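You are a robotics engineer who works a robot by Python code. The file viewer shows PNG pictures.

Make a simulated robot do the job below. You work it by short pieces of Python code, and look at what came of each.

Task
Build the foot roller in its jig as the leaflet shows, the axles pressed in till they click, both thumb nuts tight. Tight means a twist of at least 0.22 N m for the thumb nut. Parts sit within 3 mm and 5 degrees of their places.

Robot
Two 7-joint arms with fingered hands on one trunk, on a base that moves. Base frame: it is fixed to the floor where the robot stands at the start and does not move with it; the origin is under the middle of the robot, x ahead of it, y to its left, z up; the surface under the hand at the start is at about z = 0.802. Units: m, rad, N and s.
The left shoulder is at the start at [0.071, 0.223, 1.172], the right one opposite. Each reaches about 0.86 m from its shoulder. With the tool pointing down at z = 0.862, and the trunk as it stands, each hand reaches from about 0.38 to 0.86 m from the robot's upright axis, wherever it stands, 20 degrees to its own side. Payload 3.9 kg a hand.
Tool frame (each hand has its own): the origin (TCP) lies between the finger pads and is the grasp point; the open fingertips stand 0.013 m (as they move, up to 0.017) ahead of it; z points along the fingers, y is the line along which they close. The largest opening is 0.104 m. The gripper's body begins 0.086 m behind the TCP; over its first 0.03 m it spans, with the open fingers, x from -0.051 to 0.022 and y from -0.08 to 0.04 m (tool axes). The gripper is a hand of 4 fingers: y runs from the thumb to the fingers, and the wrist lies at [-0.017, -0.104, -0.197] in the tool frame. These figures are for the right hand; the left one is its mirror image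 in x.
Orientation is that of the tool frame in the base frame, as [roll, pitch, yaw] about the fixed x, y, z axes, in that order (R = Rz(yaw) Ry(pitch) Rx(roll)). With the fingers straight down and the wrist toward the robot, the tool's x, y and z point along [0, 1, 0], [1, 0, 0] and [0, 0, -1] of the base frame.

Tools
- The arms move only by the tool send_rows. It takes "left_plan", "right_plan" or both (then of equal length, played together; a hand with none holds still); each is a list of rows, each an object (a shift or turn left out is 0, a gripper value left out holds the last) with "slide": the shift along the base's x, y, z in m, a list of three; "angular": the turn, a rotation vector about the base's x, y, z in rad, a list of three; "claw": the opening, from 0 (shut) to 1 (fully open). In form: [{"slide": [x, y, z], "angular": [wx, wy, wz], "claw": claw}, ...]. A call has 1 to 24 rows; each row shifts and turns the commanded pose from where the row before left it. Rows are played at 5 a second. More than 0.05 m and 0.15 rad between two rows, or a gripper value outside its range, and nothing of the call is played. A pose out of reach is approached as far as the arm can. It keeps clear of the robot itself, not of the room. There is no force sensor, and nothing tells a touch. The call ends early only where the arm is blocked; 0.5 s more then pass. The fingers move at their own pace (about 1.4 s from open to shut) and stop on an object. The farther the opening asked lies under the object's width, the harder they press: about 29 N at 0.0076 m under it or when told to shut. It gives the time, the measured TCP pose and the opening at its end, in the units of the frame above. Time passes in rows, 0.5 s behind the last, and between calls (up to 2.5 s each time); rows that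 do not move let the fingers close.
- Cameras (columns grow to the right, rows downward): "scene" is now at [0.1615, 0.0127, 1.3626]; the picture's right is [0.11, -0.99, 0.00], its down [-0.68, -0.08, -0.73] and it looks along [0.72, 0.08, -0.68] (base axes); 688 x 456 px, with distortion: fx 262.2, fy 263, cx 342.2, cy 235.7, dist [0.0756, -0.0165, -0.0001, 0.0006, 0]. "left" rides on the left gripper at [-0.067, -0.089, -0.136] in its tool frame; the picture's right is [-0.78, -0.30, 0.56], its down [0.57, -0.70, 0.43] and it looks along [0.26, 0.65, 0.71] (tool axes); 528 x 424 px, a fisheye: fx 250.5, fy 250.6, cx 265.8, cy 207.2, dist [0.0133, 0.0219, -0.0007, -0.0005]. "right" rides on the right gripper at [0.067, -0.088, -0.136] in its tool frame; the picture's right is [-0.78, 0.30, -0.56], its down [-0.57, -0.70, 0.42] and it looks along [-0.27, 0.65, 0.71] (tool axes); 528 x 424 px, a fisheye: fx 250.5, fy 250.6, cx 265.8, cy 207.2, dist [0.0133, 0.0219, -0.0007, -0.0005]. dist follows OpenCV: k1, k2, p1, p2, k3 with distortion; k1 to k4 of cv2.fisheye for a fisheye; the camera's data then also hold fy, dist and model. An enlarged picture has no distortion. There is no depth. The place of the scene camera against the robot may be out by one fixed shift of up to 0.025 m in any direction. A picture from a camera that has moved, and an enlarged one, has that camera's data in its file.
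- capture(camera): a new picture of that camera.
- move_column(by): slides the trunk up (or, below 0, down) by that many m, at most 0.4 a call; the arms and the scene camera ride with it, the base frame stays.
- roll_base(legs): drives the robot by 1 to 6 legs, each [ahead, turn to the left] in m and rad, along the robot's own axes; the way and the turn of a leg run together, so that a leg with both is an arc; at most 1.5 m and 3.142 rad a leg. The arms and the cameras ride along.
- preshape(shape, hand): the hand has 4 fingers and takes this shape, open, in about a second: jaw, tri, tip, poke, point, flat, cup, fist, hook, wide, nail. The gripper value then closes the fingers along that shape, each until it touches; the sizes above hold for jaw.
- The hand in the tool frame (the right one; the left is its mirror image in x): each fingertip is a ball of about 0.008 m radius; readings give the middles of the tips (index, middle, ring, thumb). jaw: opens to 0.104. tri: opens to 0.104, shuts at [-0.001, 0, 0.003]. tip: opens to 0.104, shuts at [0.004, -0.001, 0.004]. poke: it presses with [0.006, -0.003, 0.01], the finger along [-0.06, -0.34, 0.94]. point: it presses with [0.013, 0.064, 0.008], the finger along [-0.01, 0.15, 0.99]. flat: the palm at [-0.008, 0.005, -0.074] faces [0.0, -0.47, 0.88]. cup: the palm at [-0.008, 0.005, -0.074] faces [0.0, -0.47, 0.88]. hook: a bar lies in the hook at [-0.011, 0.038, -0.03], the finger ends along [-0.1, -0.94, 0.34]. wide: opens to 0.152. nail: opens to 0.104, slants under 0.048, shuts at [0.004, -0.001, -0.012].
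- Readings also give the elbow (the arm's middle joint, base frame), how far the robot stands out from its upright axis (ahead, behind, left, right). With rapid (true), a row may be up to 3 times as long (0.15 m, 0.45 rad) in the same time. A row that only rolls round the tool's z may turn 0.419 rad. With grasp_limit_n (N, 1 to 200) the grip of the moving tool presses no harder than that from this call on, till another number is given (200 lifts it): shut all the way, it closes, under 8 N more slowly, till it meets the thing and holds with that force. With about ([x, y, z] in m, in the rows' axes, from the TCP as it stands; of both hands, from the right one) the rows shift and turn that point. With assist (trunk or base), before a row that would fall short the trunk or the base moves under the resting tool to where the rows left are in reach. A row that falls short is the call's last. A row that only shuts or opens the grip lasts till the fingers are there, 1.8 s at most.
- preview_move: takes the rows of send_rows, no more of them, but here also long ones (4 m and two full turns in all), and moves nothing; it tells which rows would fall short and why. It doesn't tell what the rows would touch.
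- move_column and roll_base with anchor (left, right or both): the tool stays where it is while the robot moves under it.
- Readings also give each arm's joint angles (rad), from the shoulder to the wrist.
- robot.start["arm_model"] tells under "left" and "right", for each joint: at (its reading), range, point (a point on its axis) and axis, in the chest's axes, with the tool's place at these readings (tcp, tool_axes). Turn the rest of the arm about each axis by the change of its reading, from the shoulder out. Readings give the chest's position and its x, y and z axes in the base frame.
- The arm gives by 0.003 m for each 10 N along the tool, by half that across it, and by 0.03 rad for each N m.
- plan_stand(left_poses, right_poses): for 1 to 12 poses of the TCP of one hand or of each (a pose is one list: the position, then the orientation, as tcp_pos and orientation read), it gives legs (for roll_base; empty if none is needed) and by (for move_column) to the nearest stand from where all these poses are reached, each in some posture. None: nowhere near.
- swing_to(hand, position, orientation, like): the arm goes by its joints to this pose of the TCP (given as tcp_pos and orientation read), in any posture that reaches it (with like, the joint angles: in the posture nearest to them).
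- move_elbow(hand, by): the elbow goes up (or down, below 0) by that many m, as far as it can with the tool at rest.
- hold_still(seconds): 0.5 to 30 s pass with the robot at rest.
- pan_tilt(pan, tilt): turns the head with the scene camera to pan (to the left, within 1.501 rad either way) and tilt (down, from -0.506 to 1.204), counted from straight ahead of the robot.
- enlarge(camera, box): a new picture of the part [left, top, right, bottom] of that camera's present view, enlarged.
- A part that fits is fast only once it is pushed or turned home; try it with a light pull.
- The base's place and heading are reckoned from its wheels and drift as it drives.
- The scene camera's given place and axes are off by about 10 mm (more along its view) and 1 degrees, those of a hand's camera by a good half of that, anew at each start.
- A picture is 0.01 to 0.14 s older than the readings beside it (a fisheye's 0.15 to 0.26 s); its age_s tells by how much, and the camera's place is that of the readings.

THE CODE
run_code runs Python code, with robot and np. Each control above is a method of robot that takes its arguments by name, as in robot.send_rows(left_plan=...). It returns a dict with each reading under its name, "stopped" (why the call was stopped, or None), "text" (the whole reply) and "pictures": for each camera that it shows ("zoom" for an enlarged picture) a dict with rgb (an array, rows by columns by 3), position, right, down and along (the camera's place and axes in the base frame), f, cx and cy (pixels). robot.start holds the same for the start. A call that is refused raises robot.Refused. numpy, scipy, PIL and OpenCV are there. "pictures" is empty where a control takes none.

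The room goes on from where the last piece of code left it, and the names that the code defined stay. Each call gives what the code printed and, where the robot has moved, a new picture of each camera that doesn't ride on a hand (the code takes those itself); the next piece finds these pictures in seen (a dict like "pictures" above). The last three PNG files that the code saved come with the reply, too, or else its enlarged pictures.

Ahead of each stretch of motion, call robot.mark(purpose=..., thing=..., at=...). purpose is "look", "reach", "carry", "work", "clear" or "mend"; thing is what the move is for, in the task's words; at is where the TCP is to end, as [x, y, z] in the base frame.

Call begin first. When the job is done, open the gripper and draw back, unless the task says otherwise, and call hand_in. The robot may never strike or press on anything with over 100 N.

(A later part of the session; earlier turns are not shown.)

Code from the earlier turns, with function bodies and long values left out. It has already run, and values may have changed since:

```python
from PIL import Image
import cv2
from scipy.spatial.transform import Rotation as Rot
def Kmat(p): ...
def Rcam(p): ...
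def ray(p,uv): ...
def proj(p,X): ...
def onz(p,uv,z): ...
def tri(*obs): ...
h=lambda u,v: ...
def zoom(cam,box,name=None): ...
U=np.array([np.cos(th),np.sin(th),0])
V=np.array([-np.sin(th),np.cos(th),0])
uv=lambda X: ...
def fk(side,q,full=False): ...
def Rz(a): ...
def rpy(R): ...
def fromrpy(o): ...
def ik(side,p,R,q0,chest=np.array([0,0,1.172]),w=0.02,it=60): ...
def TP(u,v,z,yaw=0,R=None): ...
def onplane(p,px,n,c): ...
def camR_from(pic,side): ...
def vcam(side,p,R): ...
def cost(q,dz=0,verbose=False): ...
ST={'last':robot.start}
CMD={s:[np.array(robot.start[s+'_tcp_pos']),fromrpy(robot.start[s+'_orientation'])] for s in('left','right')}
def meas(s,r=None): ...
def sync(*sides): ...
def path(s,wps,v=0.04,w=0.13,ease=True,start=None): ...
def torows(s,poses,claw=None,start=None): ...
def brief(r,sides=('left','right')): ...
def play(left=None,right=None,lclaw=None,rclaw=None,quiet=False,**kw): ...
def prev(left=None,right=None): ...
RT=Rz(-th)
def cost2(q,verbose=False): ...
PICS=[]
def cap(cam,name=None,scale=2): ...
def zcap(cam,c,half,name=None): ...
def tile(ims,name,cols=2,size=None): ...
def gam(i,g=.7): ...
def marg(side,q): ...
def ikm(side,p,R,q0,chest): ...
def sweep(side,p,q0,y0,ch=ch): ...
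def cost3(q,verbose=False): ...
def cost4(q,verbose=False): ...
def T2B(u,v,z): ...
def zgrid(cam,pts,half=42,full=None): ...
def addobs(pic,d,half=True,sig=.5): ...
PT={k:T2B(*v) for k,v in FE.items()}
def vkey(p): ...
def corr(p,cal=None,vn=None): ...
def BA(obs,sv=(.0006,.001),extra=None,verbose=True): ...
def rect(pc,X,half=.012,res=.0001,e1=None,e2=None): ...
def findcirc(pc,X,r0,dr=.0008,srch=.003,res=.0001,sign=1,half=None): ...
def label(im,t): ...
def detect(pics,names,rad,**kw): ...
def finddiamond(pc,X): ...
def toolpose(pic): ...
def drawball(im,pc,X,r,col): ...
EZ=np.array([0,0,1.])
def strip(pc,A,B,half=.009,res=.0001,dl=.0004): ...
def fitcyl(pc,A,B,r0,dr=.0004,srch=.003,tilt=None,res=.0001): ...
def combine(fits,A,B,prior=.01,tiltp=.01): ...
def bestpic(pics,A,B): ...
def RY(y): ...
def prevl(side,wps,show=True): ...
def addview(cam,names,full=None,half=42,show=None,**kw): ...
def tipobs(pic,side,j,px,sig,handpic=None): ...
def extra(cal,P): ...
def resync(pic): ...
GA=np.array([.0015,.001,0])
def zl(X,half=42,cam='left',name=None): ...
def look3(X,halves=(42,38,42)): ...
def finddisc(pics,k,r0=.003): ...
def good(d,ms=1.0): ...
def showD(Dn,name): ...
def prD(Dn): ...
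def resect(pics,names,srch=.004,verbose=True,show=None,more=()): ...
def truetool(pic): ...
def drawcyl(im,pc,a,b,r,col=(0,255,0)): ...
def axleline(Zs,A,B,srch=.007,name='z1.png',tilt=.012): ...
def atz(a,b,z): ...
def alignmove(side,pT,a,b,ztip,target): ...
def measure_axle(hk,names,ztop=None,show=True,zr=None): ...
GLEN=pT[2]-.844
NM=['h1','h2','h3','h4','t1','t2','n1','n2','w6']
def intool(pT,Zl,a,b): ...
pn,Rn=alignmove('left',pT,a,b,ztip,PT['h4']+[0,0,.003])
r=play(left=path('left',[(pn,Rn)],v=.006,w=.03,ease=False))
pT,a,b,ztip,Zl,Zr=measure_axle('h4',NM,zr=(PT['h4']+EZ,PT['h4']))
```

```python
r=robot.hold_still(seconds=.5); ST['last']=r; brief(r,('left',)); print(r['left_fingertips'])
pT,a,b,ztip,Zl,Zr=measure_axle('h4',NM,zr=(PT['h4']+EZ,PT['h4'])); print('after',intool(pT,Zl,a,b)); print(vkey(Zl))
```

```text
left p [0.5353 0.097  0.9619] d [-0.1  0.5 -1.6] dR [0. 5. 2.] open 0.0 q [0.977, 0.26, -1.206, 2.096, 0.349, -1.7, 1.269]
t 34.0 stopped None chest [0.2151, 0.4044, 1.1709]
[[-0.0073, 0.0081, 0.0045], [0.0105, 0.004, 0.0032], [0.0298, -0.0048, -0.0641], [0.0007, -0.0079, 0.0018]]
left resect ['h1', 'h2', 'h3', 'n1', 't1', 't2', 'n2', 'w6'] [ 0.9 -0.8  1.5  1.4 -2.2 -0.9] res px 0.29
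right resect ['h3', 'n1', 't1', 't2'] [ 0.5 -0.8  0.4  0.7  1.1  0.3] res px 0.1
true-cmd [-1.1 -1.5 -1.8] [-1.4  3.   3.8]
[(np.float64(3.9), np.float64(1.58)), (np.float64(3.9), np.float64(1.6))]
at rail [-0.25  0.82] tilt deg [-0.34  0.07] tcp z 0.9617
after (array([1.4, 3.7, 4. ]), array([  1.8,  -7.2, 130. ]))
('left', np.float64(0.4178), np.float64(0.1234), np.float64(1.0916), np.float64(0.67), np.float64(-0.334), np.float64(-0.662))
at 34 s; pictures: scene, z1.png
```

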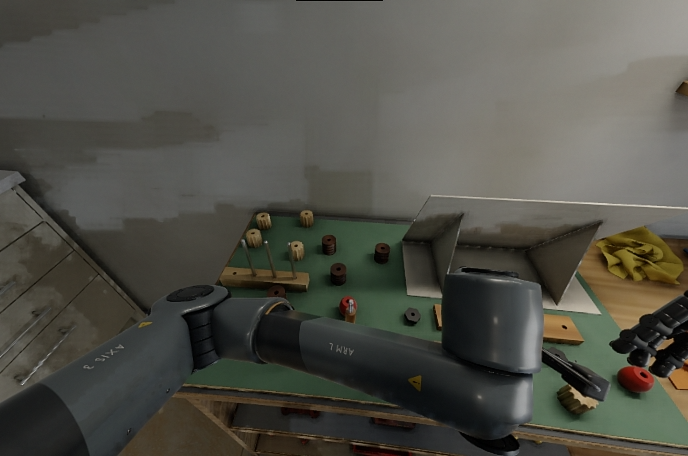

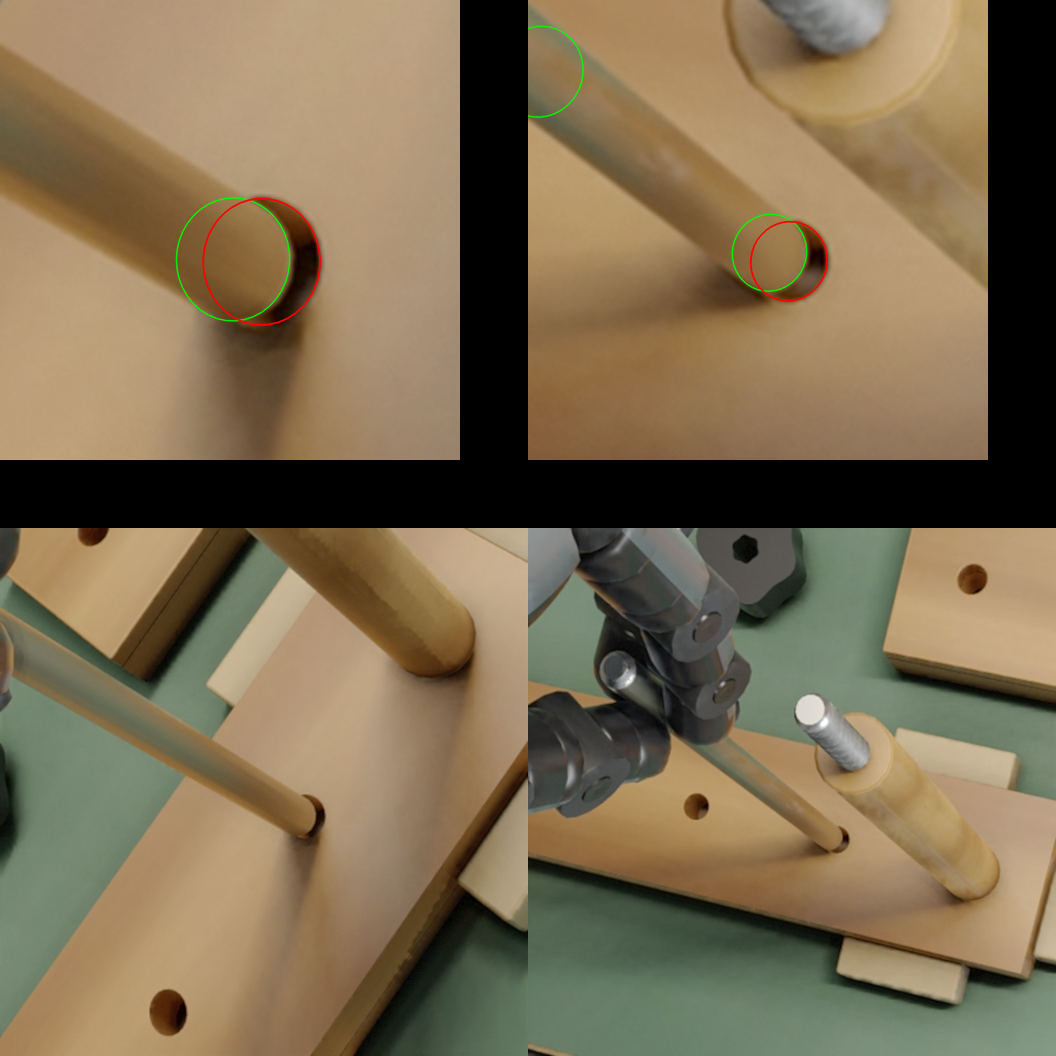

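```python
def still(side,n=2): return [tuple(CMD[side])]*n
off=PT['h4']-atz(a,b,PT['h4'][2]); p0,R0_=CMD['left']; p0=p0+off
robot.mark(purpose='work',thing='axle',at=(p0-[0,0,.016]).tolist())
pp=[(p0-[0,0,dz],R0_) for dz in(0,.0015,.003,.005,.008,.0105,.0105)]
r=play(left=pp); print(r['left_fingertips'])
def axle_top(zr,a,b,z0=.965,name=None):
    """height of the axle's flat top from the right camera, knowing its line"""
    pc=corr(zr); best=None
    d=findcirc(pc,atz(a,b,z0),.0025,dr=.0003,srch=.006,sign=1)
    o,dv=ray(pc,d['px']); ax=(b-a)/np.linalg.norm(b-a)
    s=np.linalg.lstsq(np.c_[ax,-dv],o-a,rcond=None)[0]; X=a+s[0]*ax
    return X,np.linalg.norm(X-o-s[1]*dv),d
pT,a,b,ztip,Zl,Zr=measure_axle('h4',NM,zr=(PT['h4']+EZ,PT['h4'])); print('after',intool(pT,Zl,a,b))
X,e,d=axle_top(Zr,a,b,.97); print(uv(X),e,d['r'],d['score']); Image.fromarray(d['vis']).save('z2.png')
```

```text
left p [0.5354 0.0942 0.9521] d [ 0.  -1.5 -0.9] dR [1. 6. 2.] open 0.0 q [0.965, 0.264, -1.227, 2.086, 0.33, -1.677, 1.274]
t 35.4 stopped None chest [0.2152, 0.4044, 1.1709]
[[-0.0073, 0.0081, 0.0045], [0.0105, 0.004, 0.0032], [0.0298, -0.0048, -0.0641], [0.0007, -0.0079, 0.0018]]
left resect ['h1', 'h2', 'h3', 'n1', 't1', 't2', 'n2', 'w6'] [ 0.9 -0.9  0.1  2.2 -2.5 -1. ] res px 0.48
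right resect ['h3', 'n1', 't1', 't2'] [ 0.6 -0.6  0.4  0.9  1.  -0.1] res px 0.09
true-cmd [-0.6 -1.6 -0. ] [-1.5  4.2  3.9]
[(np.float64(3.9), np.float64(1.59)), (np.float64(3.9), np.float64(1.56))]
at rail [ 0.08 -0.29] tilt deg [-0.52 -0.08] tcp z 0.9529
after (array([1.3, 3.7, 4. ]), array([  1.4,  -7.3, 130. ]))
[0.4649 0.2871 0.9723] 7.973255358504337e-05 0.002399508680137504 0.8578483528253878
at 35 s; pictures: scene, z1.png, z2.png
```

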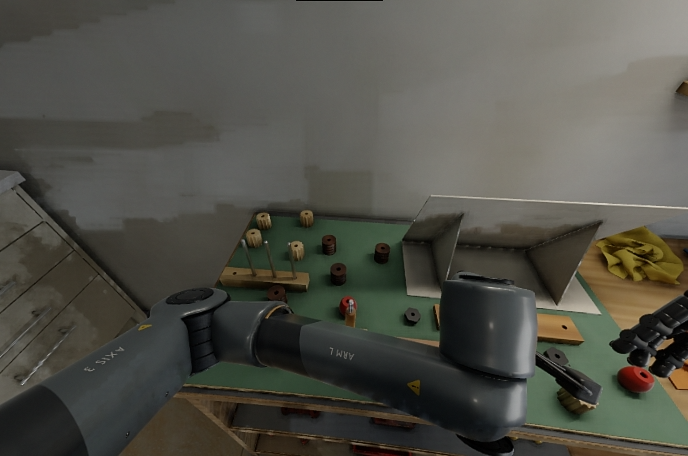

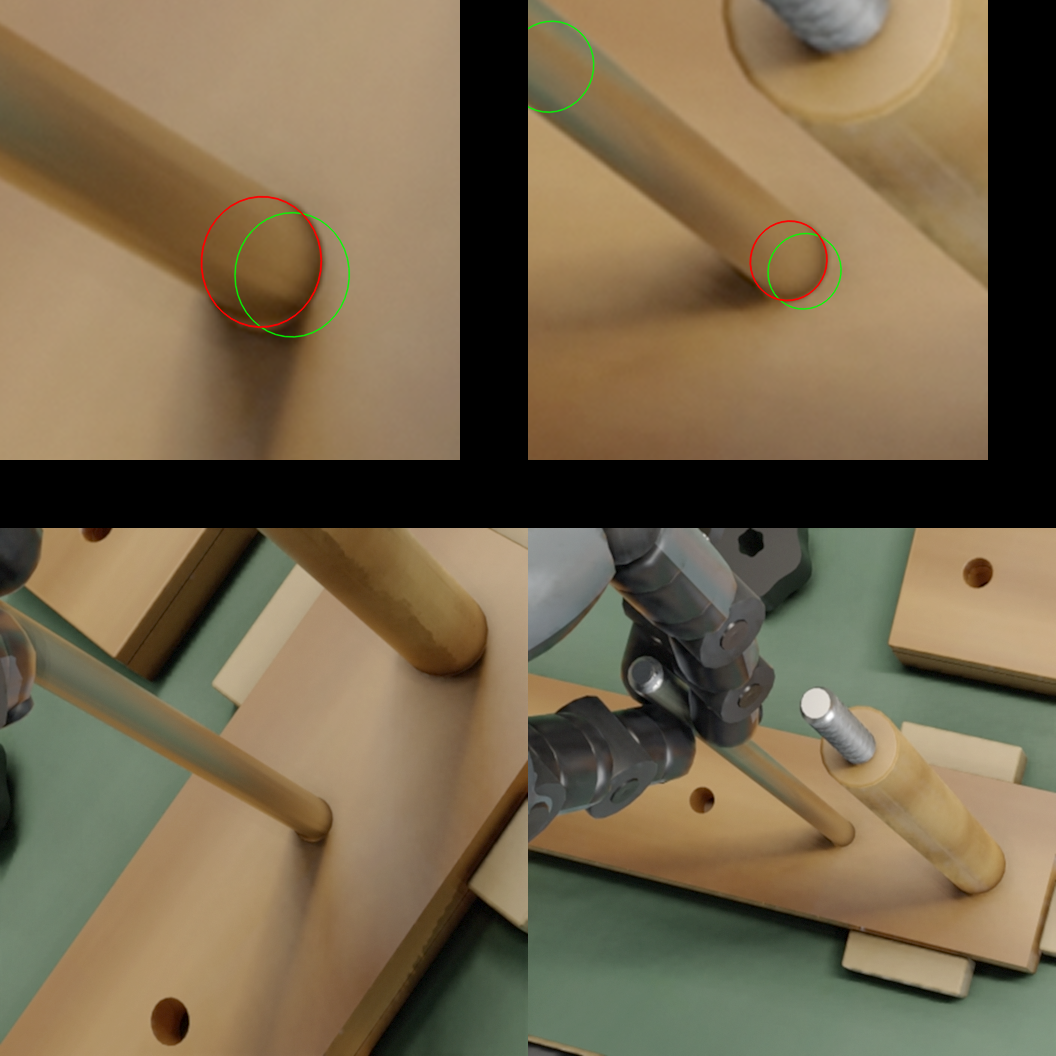

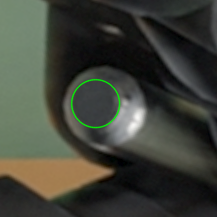

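```python
p0,R0_=CMD['left']
pp=[(p0-[0,0,dz],R0_) for dz in(.003,.006,.009,.011,.011,.011)]
r=play(left=pp); print(r['left_fingertips'])
pT,a,b,ztip,Zl,Zr=measure_axle('h4',NM,zr=(PT['h4']+EZ,PT['h4'])); print('after',intool(pT,Zl,a,b))
X,e,d=axle_top(Zr,a,b,.967); print(uv(X),e,d['r'],d['score']); Image.fromarray(d['vis']).save('z2.png')
```

```text
left p [0.5347 0.0959 0.9449] d [-0.7  0.2  2.9] dR [-6.  2.  3.] open 0.0 q [0.963, 0.276, -1.251, 2.082, 0.319, -1.655, 1.292]
t 36.7 stopped None chest [0.2155, 0.4057, 1.1716]
[[-0.0073, 0.0081, 0.0045], [0.0118, 0.0039, 0.0025], [0.0298, -0.0048, -0.0641], [0.0008, -0.0065, 0.0018]]
left resect ['h1', 'h2', 'h3', 't1', 't2', 'n2', 'w6'] [ 1.3 -0.4  0.3  0.6 -3.1 -2.5] res px 0.57
right resect ['h3', 'n1', 't1', 't2'] [ 0.8 -1.7  0.9  0.1  1.   1. ] res px 0.65
true-cmd [-2.2 -1.2  2. ] [-7.2  1.4  3.1]
[(np.float64(3.9), np.float64(1.63)), (np.float64(3.9), np.float64(1.57))]
at rail [0. 0.] tilt deg [-0.17 -0.02] tcp z 0.944
after (array([2. , 4.2, 4. ]), array([  2.8,  -6.8, 130. ]))
[0.464  0.2872 0.9667] 0.0001382050333658779 0.0023761193110878064 0.9796639972942515
at 37 s; pictures: scene, z1.png, z2.png
```

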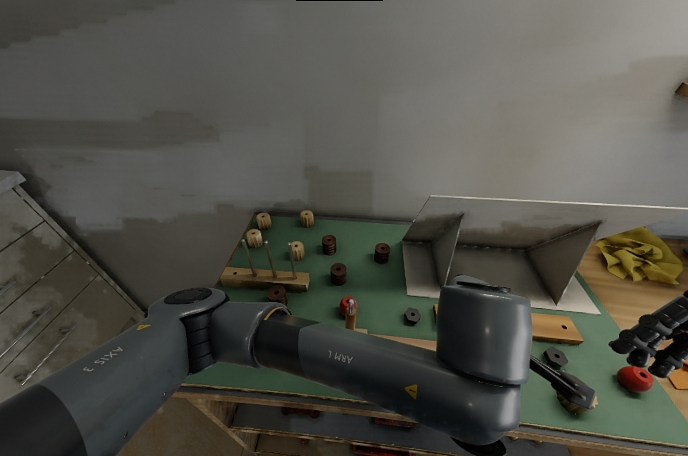

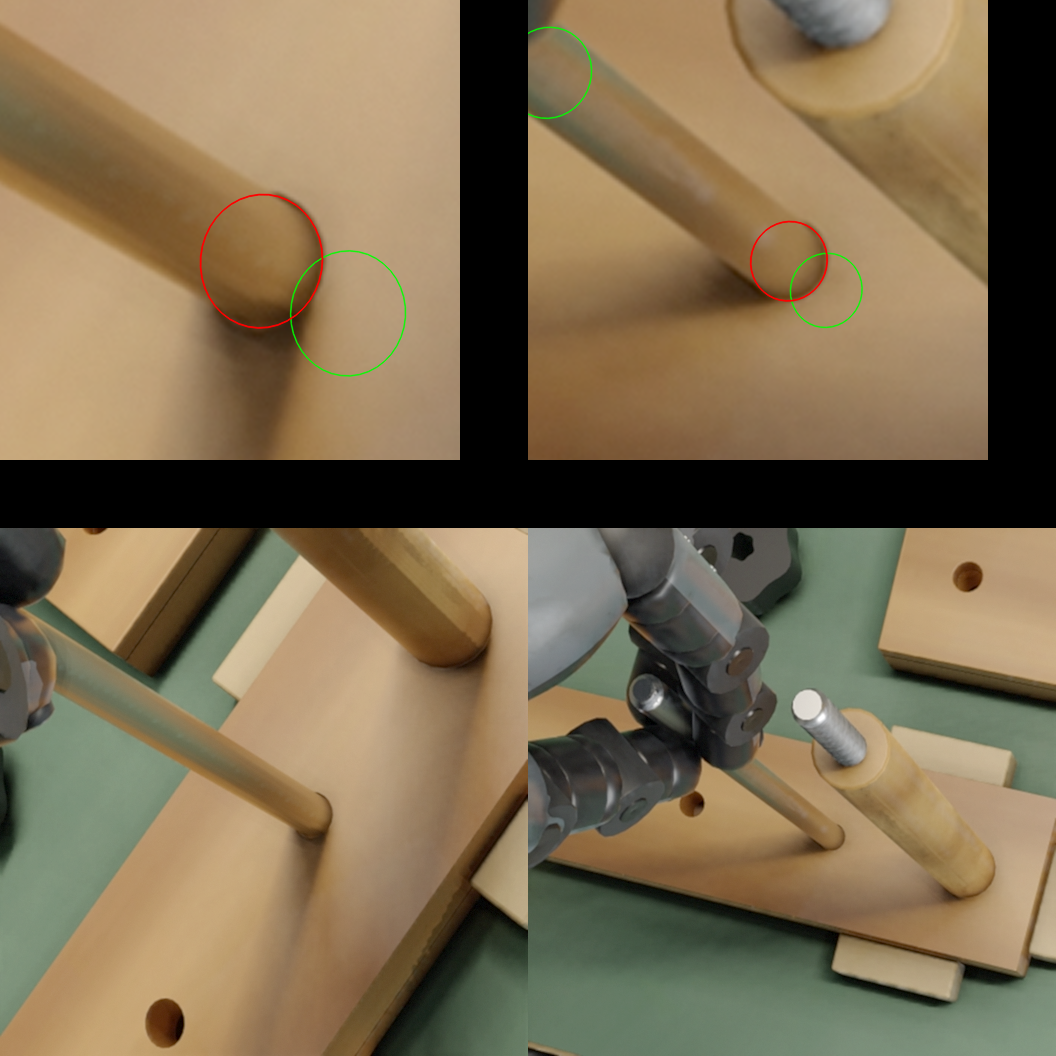

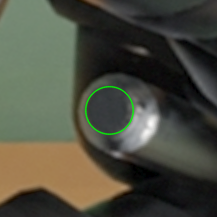

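```python
p0,R0_=CMD['left']
pp=[(p0+[0,0,dz],R0_) for dz in(.003,.006,.008,.008,.008)]
r=play(left=pp); print(r['left_fingertips'])
pT,a,b,ztip,Zl,Zr=measure_axle('h4',NM,zr=(PT['h4']+EZ,PT['h4'])); print('after',intool(pT,Zl,a,b))
X,e,d=axle_top(Zr,a,b,.967); print(uv(X),e,d['r'],d['score'])
```

```text
left p [0.5349 0.0963 0.9463] d [-0.5  0.6 -3.7] dR [0. 5. 4.] open 0.0 q [0.969, 0.272, -1.239, 2.086, 0.33, -1.667, 1.285]
t 38.0 stopped None chest [0.2155, 0.4045, 1.1721]
[[-0.0067, 0.0055, 0.0036], [0.0108, 0.0051, 0.0034], [0.0298, -0.0048, -0.0641], [0.0014, -0.0053, 0.0021]]
left resect ['h1', 'h2', 'h3', 'n1', 't1', 't2', 'n2', 'w6'] [ 2.8  0.5 -0.8  0.4 -8.9 -0.6] res px 3.17
right resect ['h3', 'n1', 't1', 't2'] [ 0.2 -0.2 -0.6  1.4 -0.7 -0.3] res px 1.8
true-cmd [-2.7 -1.  -3. ] [-1.1 -2.4  7.7]
[(np.float64(3.9), np.float64(1.59)), (np.float64(3.9), np.float64(1.57))]
at rail [ 0.43 -0.6 ] tilt deg [-0.72 -0.25] tcp z 0.947
after (array([2.7, 6.1, 4. ]), array([  1.6,  -5.6, 130. ]))
[0.4657 0.2872 0.9683] 0.00013387372368745286 0.0023909647217479077 0.8484075327905428
at 38 s; pictures: scene, z1.png
```

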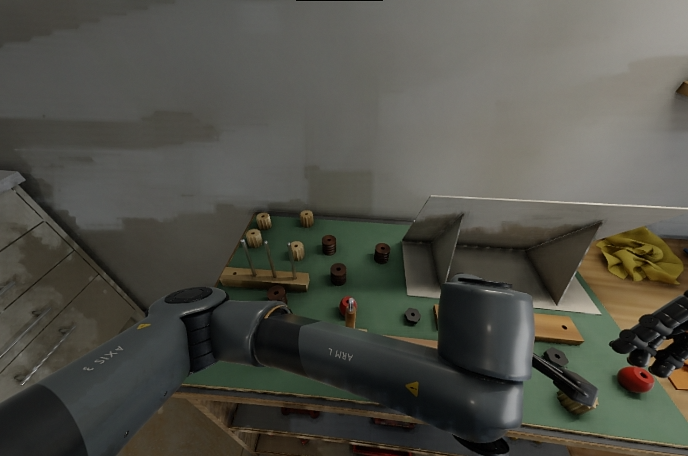

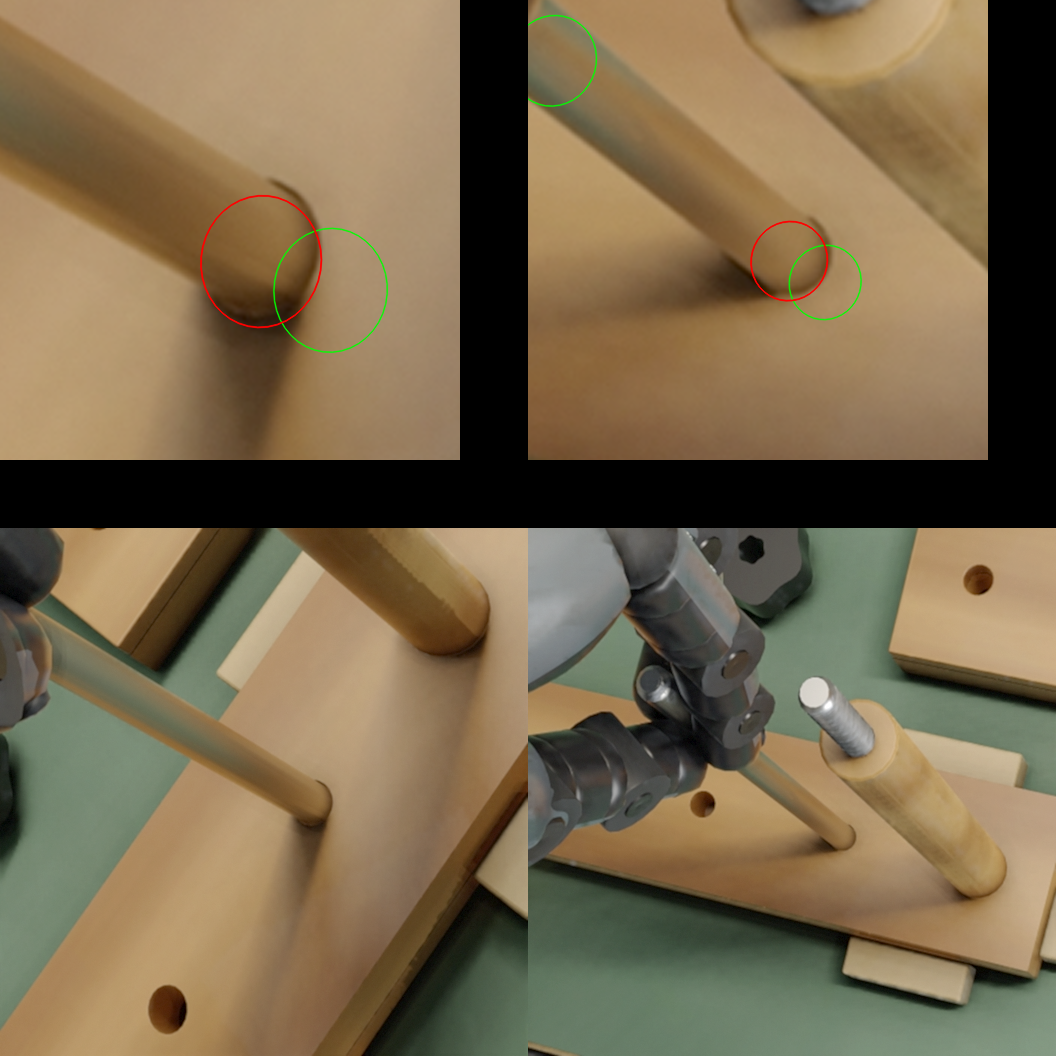

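```python
RAX=CMD['left'][1].copy(); GAX=np.array([.0014,.0037,.004]); OFFL=np.array([-.0011,-.0015,-.0012])   # true minus commanded at the jig
p0=CMD['left'][0]
robot.mark(purpose='clear',thing='axle',at=[p0[0],p0[1],1.02])
pd=p0-[0,0,.0045]
pp=[(pd,RAX)]*4
r=play(left=pp,lclaw=[0,0,.12,.28],quiet=True); print(r['left_fingertips'])
g3=PT['a3'].copy(); g3[2]=.939; g3=g3-RAX@GAX; print(g3)
robot.mark(purpose='reach',thing='axle',at=g3.tolist())
up=pd.copy(); up[2]=1.0
pp=path('left',[(up,None),(T2B(.50,.33,1.022),None),(T2B(.56,.62,1.02),None),(g3+[0,0,.065],None),(g3+[0,0,.048],None)],v=.04)
r=play(left=pp+[pp[-1]]*2,lclaw=.28)
L6=cap('left','l.png')
Zr=zl(PT['h4']+[0,0,.06],42,'right'); Zs=zl(PT['h4']+[0,0,.07],38,'scene'); tile([gam(Zr),gam(Zs)],'z1.png')
```

```text
[[-0.0084, 0.0216, 0.005], [0.0109, 0.0225, 0.0034], [0.0291, -0.0071, -0.0537], [0.0003, -0.0228, 0.0031]]
[0.8309 0.4413 0.9427]
left p [0.8308 0.442  0.9887] d [-0.1  0.7 -2. ] dR [-1.  3.  4.] open 0.028 q [0.258, 1.061, -0.108, 2.175, 1.056, -1.269, 0.269]
t 43.6 stopped None chest [0.2152, 0.4048, 1.1722]
at 44 s; pictures: scene, l.png, z1.png
```

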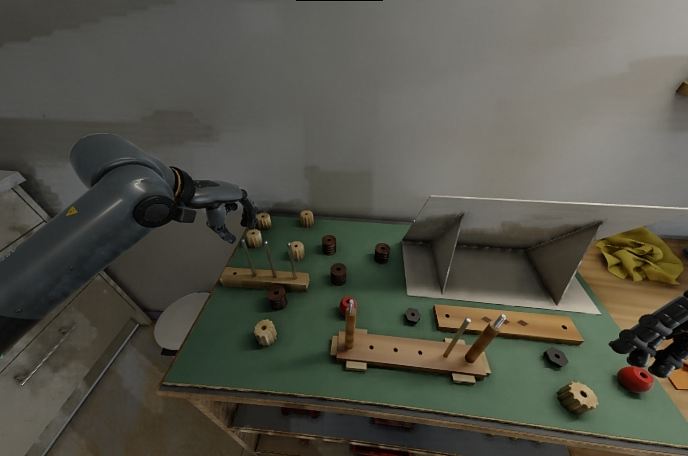

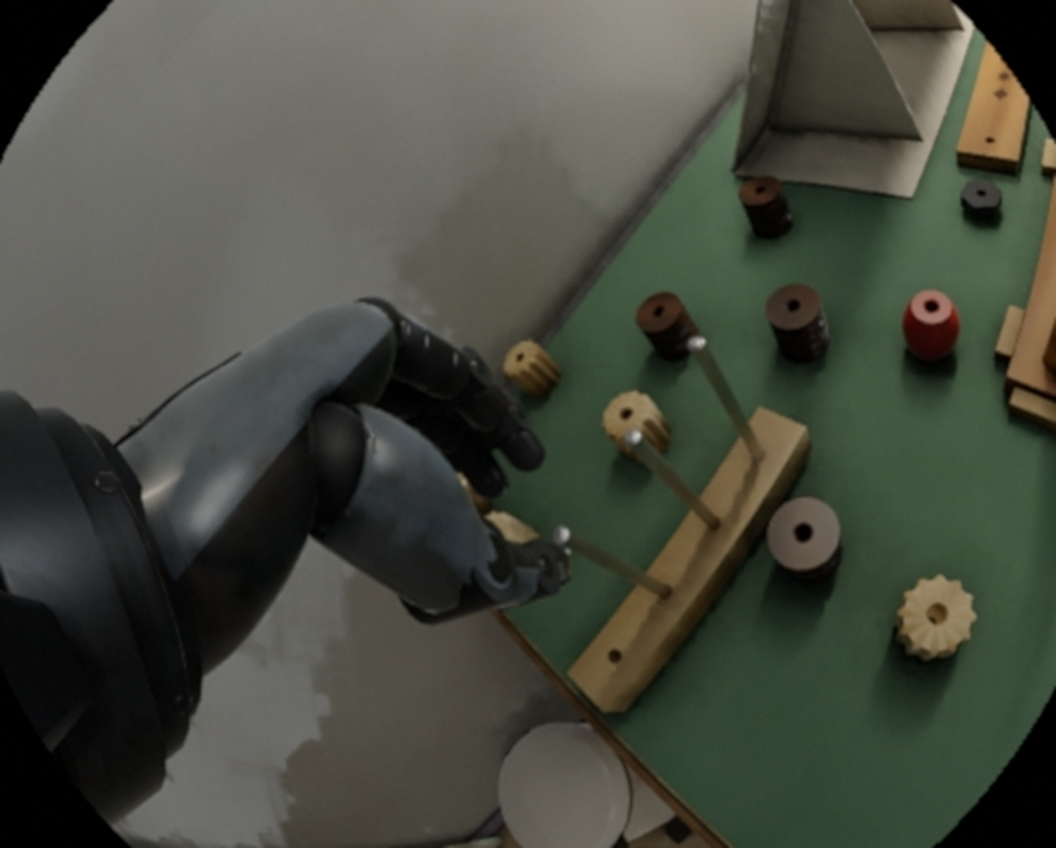

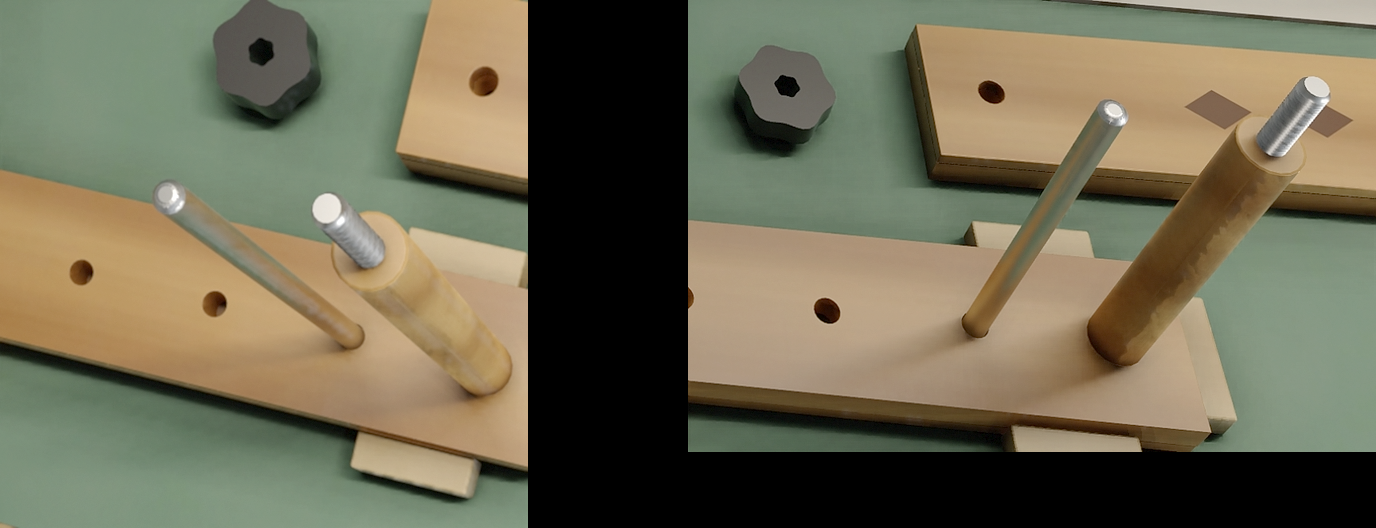

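```python
def view(cam,fix,extra_pts=(),half=None,verbose=True,srch=.004):
    half=half or (38 if cam=='scene' else 42)
    g=zgrid(cam,[PT[k] for k in fix]+list(extra_pts),half=half)
    for p in PICS: p.setdefault('stand',1)
    ob=resect(g,fix,verbose=verbose,srch=srch); return g,ob
def pick_pic(g,X,margin=30):
    best=None
    for p in g:
        H_,W_=p['rgb'].shape[:2]; px=proj(corr(p),X); m=min(px[0],px[1],W_-px[0],H_-px[1])
        if m>margin and (best is None or m>best[0]): best=(m,p)
    return best[1] if best else None
def disc(g,X,r0,sign=-1,srch=.004,dr=.0003):
    p=pick_pic(g,X)
    if p is None: return None
    d=findcirc(corr(p),X,r0,dr=dr,srch=srch,sign=sign)
    if d: d['pic']=p; d['pc']=corr(p)
    return d
def stereo_disc(gs,X,r0,signs=None,vis=None,srch=.004):
    ds=[]
    for i,g in enumerate(gs):
        c=[disc(g,X,r0,s,srch) for s in((1,-1) if signs is None else (signs[i],))]; c=[d for d in c if d]
        if c: ds.append(max(c,key=lambda d:d['score']))
    if vis is not None: vis+=[label(cv2.resize(d['vis'],(130,130)),f"{d['pic']['cam'][0]} {d['r']*1000:.1f} {d['score']:.2f}") for d in ds]
    if len(ds)<2: return None,None
    return tri(*[(d['pc'],d['px']) for d in ds])
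FIX=['t1','t2','n1','n2','w6','r2','d2','d3','d4','w1','r1']
X4=PT['h4'].copy(); X4[2]=.967
gs,_=view('scene',FIX,[PT[k] for k in('h1','h2','h3','sL','sR')]+[X4]); gr,_=view('right',FIX,[PT[k] for k in('h1','h2','h3','sL','sR')]+[X4])
vis=[]
for k in('h1','h2','h3'):
    X,e=stereo_disc([gs,gr],PT[k],.0041,(1,1),vis); print(k,uv(X),e,((X-PT[k])@RT.T*1000).round(1))
for k,X0,r0 in(('sL',PT['sL']+[0,0,.003],.003),('sR',PT['sR'],.003),('x4',X4,.0024)):
    X,e=stereo_disc([gs,gr],X0,r0,(-1,-1),vis); print(k,uv(X),e)
gl,_=view('left',['w1','w4','w5','d1','d2','d3','d4','r1','n1'],[PT['a3'],PT['a2'],PT['a1']])
pT,RTl=truetool(gl[0]); print('true-cmd',((pT-CMD['left'][0])*1000).round(1))
for k in('a3','a2','a1'):
    X0=PT[k].copy(); X0[2]=.9575; X,e=stereo_disc([gs,gl],X0,.0024,None,vis); d=disc(gl,X0,.0024,-1); print(k,None if X is None else uv(X),e,uv(d['X']),d['score'])
tile(vis,'z1.png',cols=8)
```

```text
scene resect ['t1', 'n1', 't2', 'n2', 'w6', 'r2', 'd2', 'd3', 'd4', 'r1', 'w1'] [-1.1 -0.   0.1  0.2 -1.1  0.2] res px 0.66
right resect ['t1', 'n1', 't2', 'd2', 'd3', 'r1', 'd4', 'w1'] [ 0.2 -0.6 -0.4  0.7 -0.3  0.4] res px 0.84
h1 [0.4631 0.4304 0.8281] [0.0001, 0.0001] [ 0.1 -0.6 -0. ]
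h2 [0.4633 0.3825 0.828 ] [0.0001, 0.0001] [ 0.2 -0.5 -0.2]
h3 [0.4636 0.3345 0.8281] [0.0001, 0.0001] [ 0.2 -0.6 -0.3]
sL [0.4644 0.4754 0.982 ] [0.0007, 0.0007]
sR [0.4638 0.2418 0.9859] [0.0001, 0.0001]
x4 [0.4637 0.2868 0.9658] [0.0002, 0.0002]
left resect ['w4', 'w5', 'd3', 'd2', 'd4', 'r1'] [ 0.6 -1.1  0.9  2.9  2.1 -0.1] res px 0.98
true-cmd [-1.  -1.5 -1.4]
a3 None None [0.6057 0.7191 0.9575] 1.1627496515180502
a2 None None [0.6057 0.669  0.9575] 1.1789690859587896
a1 [0.609  0.6189 0.9563] [0.0011, 0.0011] [0.6095 0.6189 0.9575] 1.1133141436989824
at 44 s; pictures: z1.png
```

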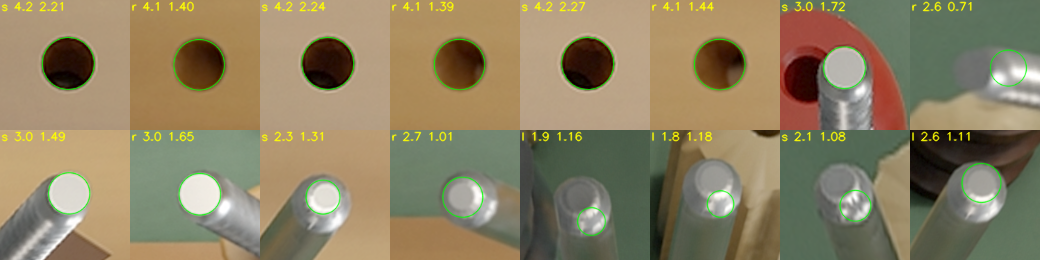

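```python
for k in('h1','h2','h3','h4','sR','sL'): PT[k]=PT[k]+.00015*U-.00055*V
PT['sL']=T2B(.4629,.4753,.9858)
CMD['left'][0]=CMD['left'][0]+np.array([-.001,-.0015,-.0013])
for k,v in zip(('a1','a2','a3'),(.6197,.6698,.7200)): PT[k]=T2B(.6085,v,.957)
def axle_pick(k):
    g=PT[k].copy(); g[2]=.939; g=g-RAX@GAX
    robot.mark(purpose='reach',thing='axle',at=g.tolist())
    pp=path('left',[(g,RAX)],v=.02); n=len(pp)
    r=play(left=pp+[pp[-1]],lclaw=[.28]*(n-1)+[.22,0],grasp_limit_n=5); print(r['left_fingertips'])
    return g
def axle_carry(g,hk,via):
    hv=PT[hk]+[0,0,.008+.125]-RAX@GAX
    robot.mark(purpose='carry',thing='axle',at=hv.tolist())
    pp=[(g+[0,0,dz],RAX) for dz in(.006,.016,.03,.05)]
    u_,v_,_=uv(hv)
    pp+=path('left',[(g+[0,0,.072],None)]+[(T2B(a_,b_,1.02),None) for a_,b_ in via]+[(hv+[0,0,.035]+.004*U,None),(hv,None)],start=pp[-1],ease=False,v=.04)
    pp[-1:]=[(hv+[0,0,.008],RAX),(hv,RAX),(hv,RAX),(hv,RAX)]
    r=play(left=pp); print(r['left_fingertips'])
g=axle_pick('a3')
tp=np.array(ST['last']['left_fingertips']); assert (tp[0,1]+tp[1,1])/2-tp[3,1]>.011
axle_carry(g,'h3',[(.55,.68),(.515,.58),(.51,.42)])
GLEN=.131
NM=['h1','h2','t1','t2','n1','n2','w6','r1']
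pT,a,b,ztip,Zl,Zr=measure_axle('h3',NM,zr=(PT['h3']+EZ,PT['h3'])); print(intool(pT,Zl,a,b),ztip)
```

```text
left p [0.8316 0.4431 0.942 ] d [ 1.4  1.5 -0.7] dR [0. 5. 4.] open 0.0008 q [0.183, 1.025, -0.162, 2.152, 0.972, -1.178, 0.237]
t 46.4 stopped None chest [0.2153, 0.4047, 1.1722]
[[-0.0072, 0.0081, 0.0042], [0.0103, 0.0021, 0.0032], [0.0301, -0.0071, -0.0558], [0.0007, -0.0089, 0.0015]]
left p [0.554  0.1394 0.9632] d [ 2.7  0.9 -1.9] dR [0. 2. 4.] open 0.0001 q [0.731, 0.258, -1.087, 2.203, 0.192, -1.768, 1.045]
t 50.7 stopped None chest [0.215, 0.4041, 1.1721]
[[-0.0073, 0.0071, 0.0043], [0.0109, 0.0014, 0.0026], [0.0302, -0.0053, -0.0621], [0.0007, -0.0089, 0.0015]]
left resect ['h1', 'h2', 't2', 'n2', 'w6', 'r1'] [ 0.7 -0.2 -0.4  1.3 -1.8 -2. ] res px 0.8
right resect ['h2', 't1', 'n1', 't2'] [-0.7 -0.6 -0.6  1.4 -0.5 -0.1] res px 0.24
true-cmd [ 0.6 -0.5 -1.6] [-0.9  4.1  5. ]
[(np.float64(4.0), np.float64(1.64)), (np.float64(3.9), np.float64(1.63))]
at rail [1.4  2.92] tilt deg [0.27 1.35] tcp z 0.9635
(array([1.5, 3.7, 4. ]), array([  5.1,  -7. , 130. ])) 0.8325455813879825
at 51 s; pictures: scene, z1.png
```

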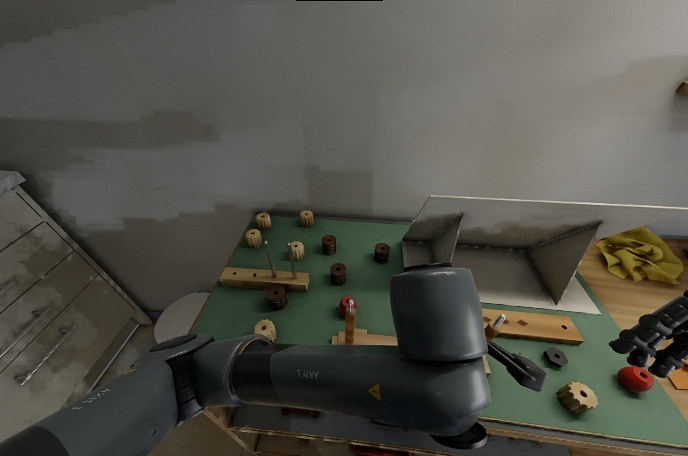

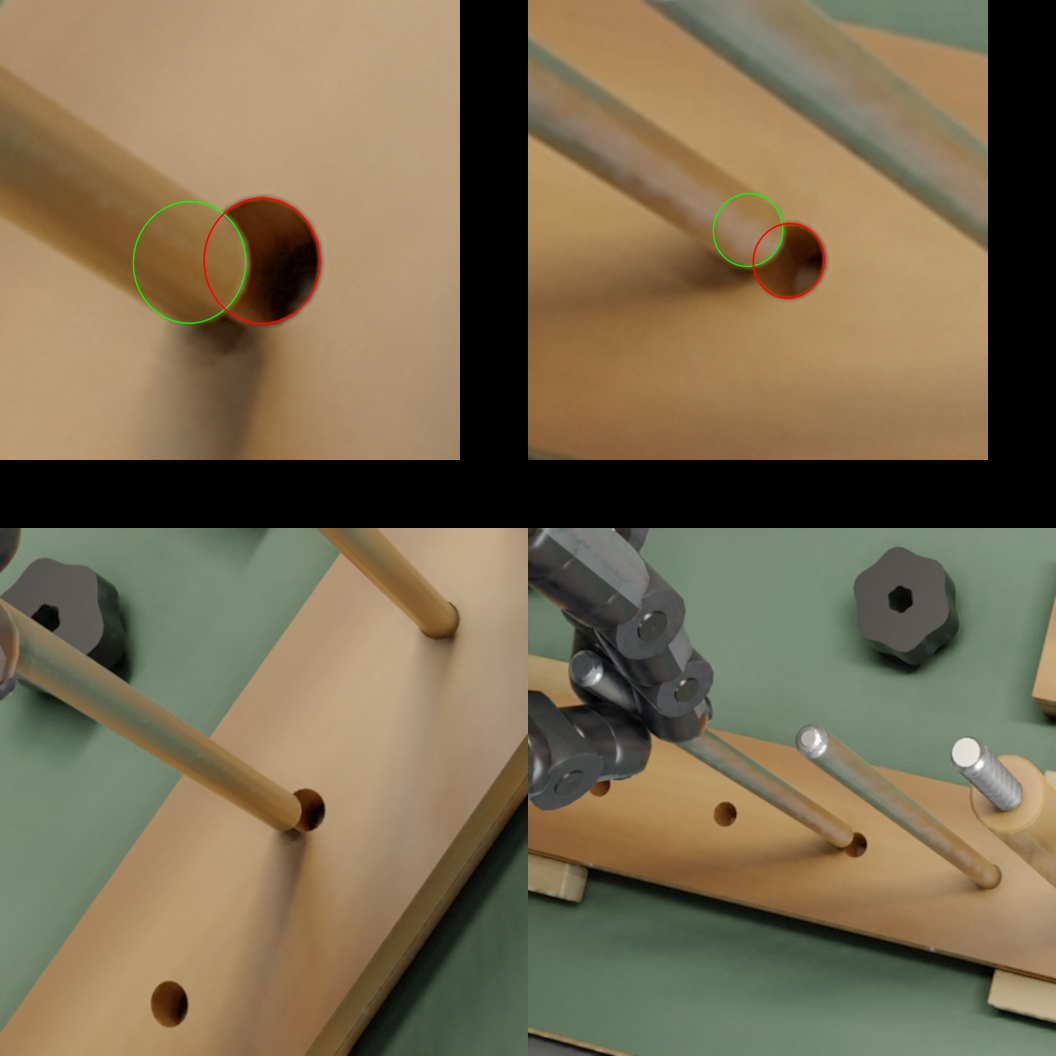

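```python
def axle_insert(hk,pT,a,b,ztip,NM,check=True):
    H=PT[hk]
    pn,Rn=alignmove('left',pT,a,b,ztip,H+[0,0,.0025])
    if check:
        r=play(left=[(pn,Rn)]*3,quiet=True)
        pT,a,b,ztip,Zl,Zr=measure_axle(hk,NM,zr=(H+EZ,H)); print(intool(pT,Zl,a,b),ztip)
        off=H-atz(a,b,H[2])
        if np.linalg.norm(off)>.0016: print('too far off'); return False
        p0,R0_=CMD['left']; p0=p0+off; gap=ztip-H[2]
    else: p0,R0_=pn,Rn; gap=.0025
    robot.mark(purpose='work',thing='axle',at=(p0-[0,0,gap+.012]).tolist())
    pp=[(p0-[0,0,dz],R0_) for dz in(0,gap*.5,gap+.0005,gap+.003,gap+.006,gap+.0095,gap+.013,gap+.016,gap+.018,gap+.018)]
    r=play(left=pp); print(r['left_fingertips']); return True
def axle_state(hk):
    H=PT[hk]; X0=H.copy(); X0[2]=.967
    gr,_=view('right',['t1','t2','n1','n2','d2','d3','d4'],[X0,H],verbose=False); zr=pick_pic(gr,X0); Zl=zl(H+[0,0,.03],42)
    X,e,d=axle_top(zr,H+EZ,H,.967); print('top',uv(X),'miss',round(e,4),round(d['r'],4),round(d['score'],2))
    tile([gam(Zl),gam(zr),d['vis']],'z2.png',cols=3); return X
if axle_insert('h3',pT,a,b,ztip,NM): X=axle_state('h3')
```

```text
left resect ['h1', 'h2', 't2', 'n2', 'w6', 'r1'] [ 1.1 -0.1  0.3  1.3 -0.6 -0.5] res px 0.7
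right resect ['h2', 't1', 'n1', 't2'] [-0.2 -0.5 -0.5  1.2 -0.4  0.5] res px 0.1
true-cmd [ 0.3 -1.1 -1.8] [-4.2  7.3  3.8]
[(np.float64(3.95), np.float64(1.64)), (np.float64(3.8), np.float64(1.66))]
at rail [-2.16  0.74] tilt deg [-0.94  0.59] tcp z 0.9617
(array([1.6, 3.7, 4. ]), array([  6.1,  -9.4, 130. ])) 0.8306948291927209
too far off
at 51 s; pictures: scene, z1.png
```

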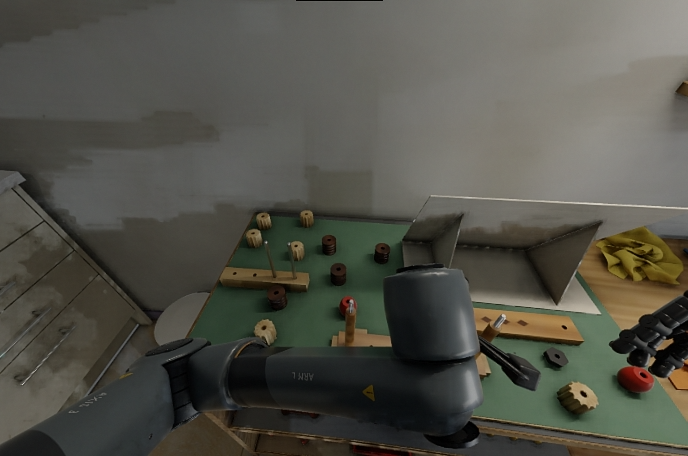

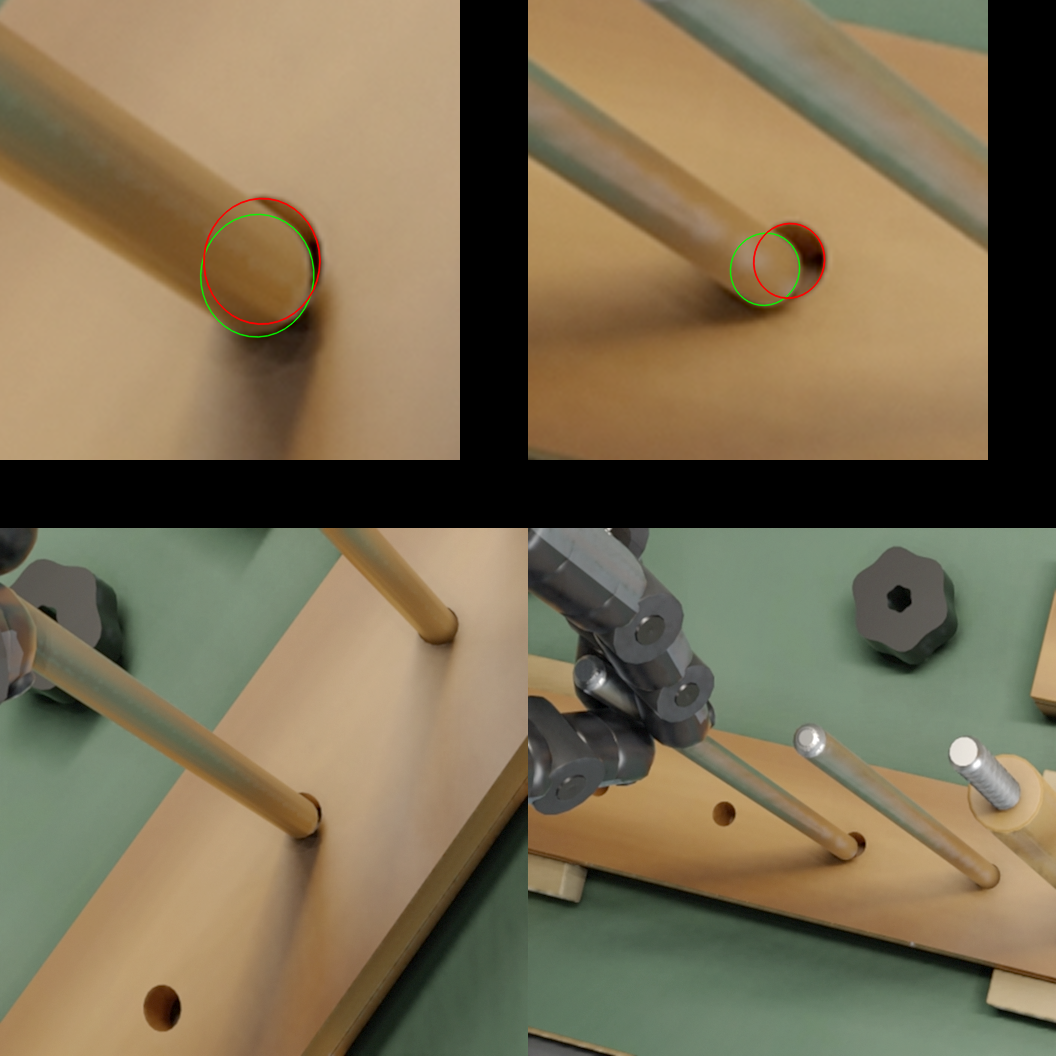

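```python
H=PT['h3']; off=.00216*U-.00074*V+.0004*U-.0003*V
p0,R0_=CMD['left']; p0=p0+off
robot.mark(purpose='work',thing='axle',at=(p0-[0,0,.014]).tolist())
pp=[(p0-[0,0,dz],R0_) for dz in(0,.002,.004,.007,.007)]
r=play(left=pp); print(r['left_fingertips'])
pT,a,b,ztip,Zl,Zr=measure_axle('h3',NM,zr=(H+EZ,H)); print(intool(pT,Zl,a,b),ztip)
X,e,d=axle_top(Zr,a,b,.975); print(uv(X),e,d['r'],d['score'])
```

```text
left p [0.5527 0.1384 0.9546] d [ 0.   1.3 -1.9] dR [-2.  7.  2.] open 0.0001 q [0.702, 0.274, -1.091, 2.204, 0.18, -1.724, 1.051]
t 52.8 stopped None chest [0.2151, 0.4046, 1.1721]
[[-0.0073, 0.0071, 0.0043], [0.0109, 0.0022, 0.0042], [0.0302, -0.0053, -0.0621], [-0.0004, -0.0073, 0.0029]]
left resect ['h1', 'h2', 't2', 'n2', 'w6', 'r1'] [ 0.6 -1.   1.3  1.8 -2.1 -2.1] res px 0.57
right resect ['h2', 't1', 'n1', 't2'] [ 0.1 -0.8 -0.3  0.7 -0.5  0.6] res px 0.29
true-cmd [ 0.6 -0.4 -0.9] [-3.2  6.   4.1]
[(np.float64(3.9), np.float64(1.65)), (np.float64(3.8), np.float64(1.6))]
at rail [ 0.3  -0.33] tilt deg [-1.13  0.25] tcp z 0.9556
(array([1.6, 3.9, 4. ]), array([  5.1,  -9.3, 130. ])) 0.8246288895573252
[0.4666 0.3336 0.9696] 0.00438181416832068 0.0023202268755149144 0.8014245777797943
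at 53 s; pictures: scene, z1.png
```

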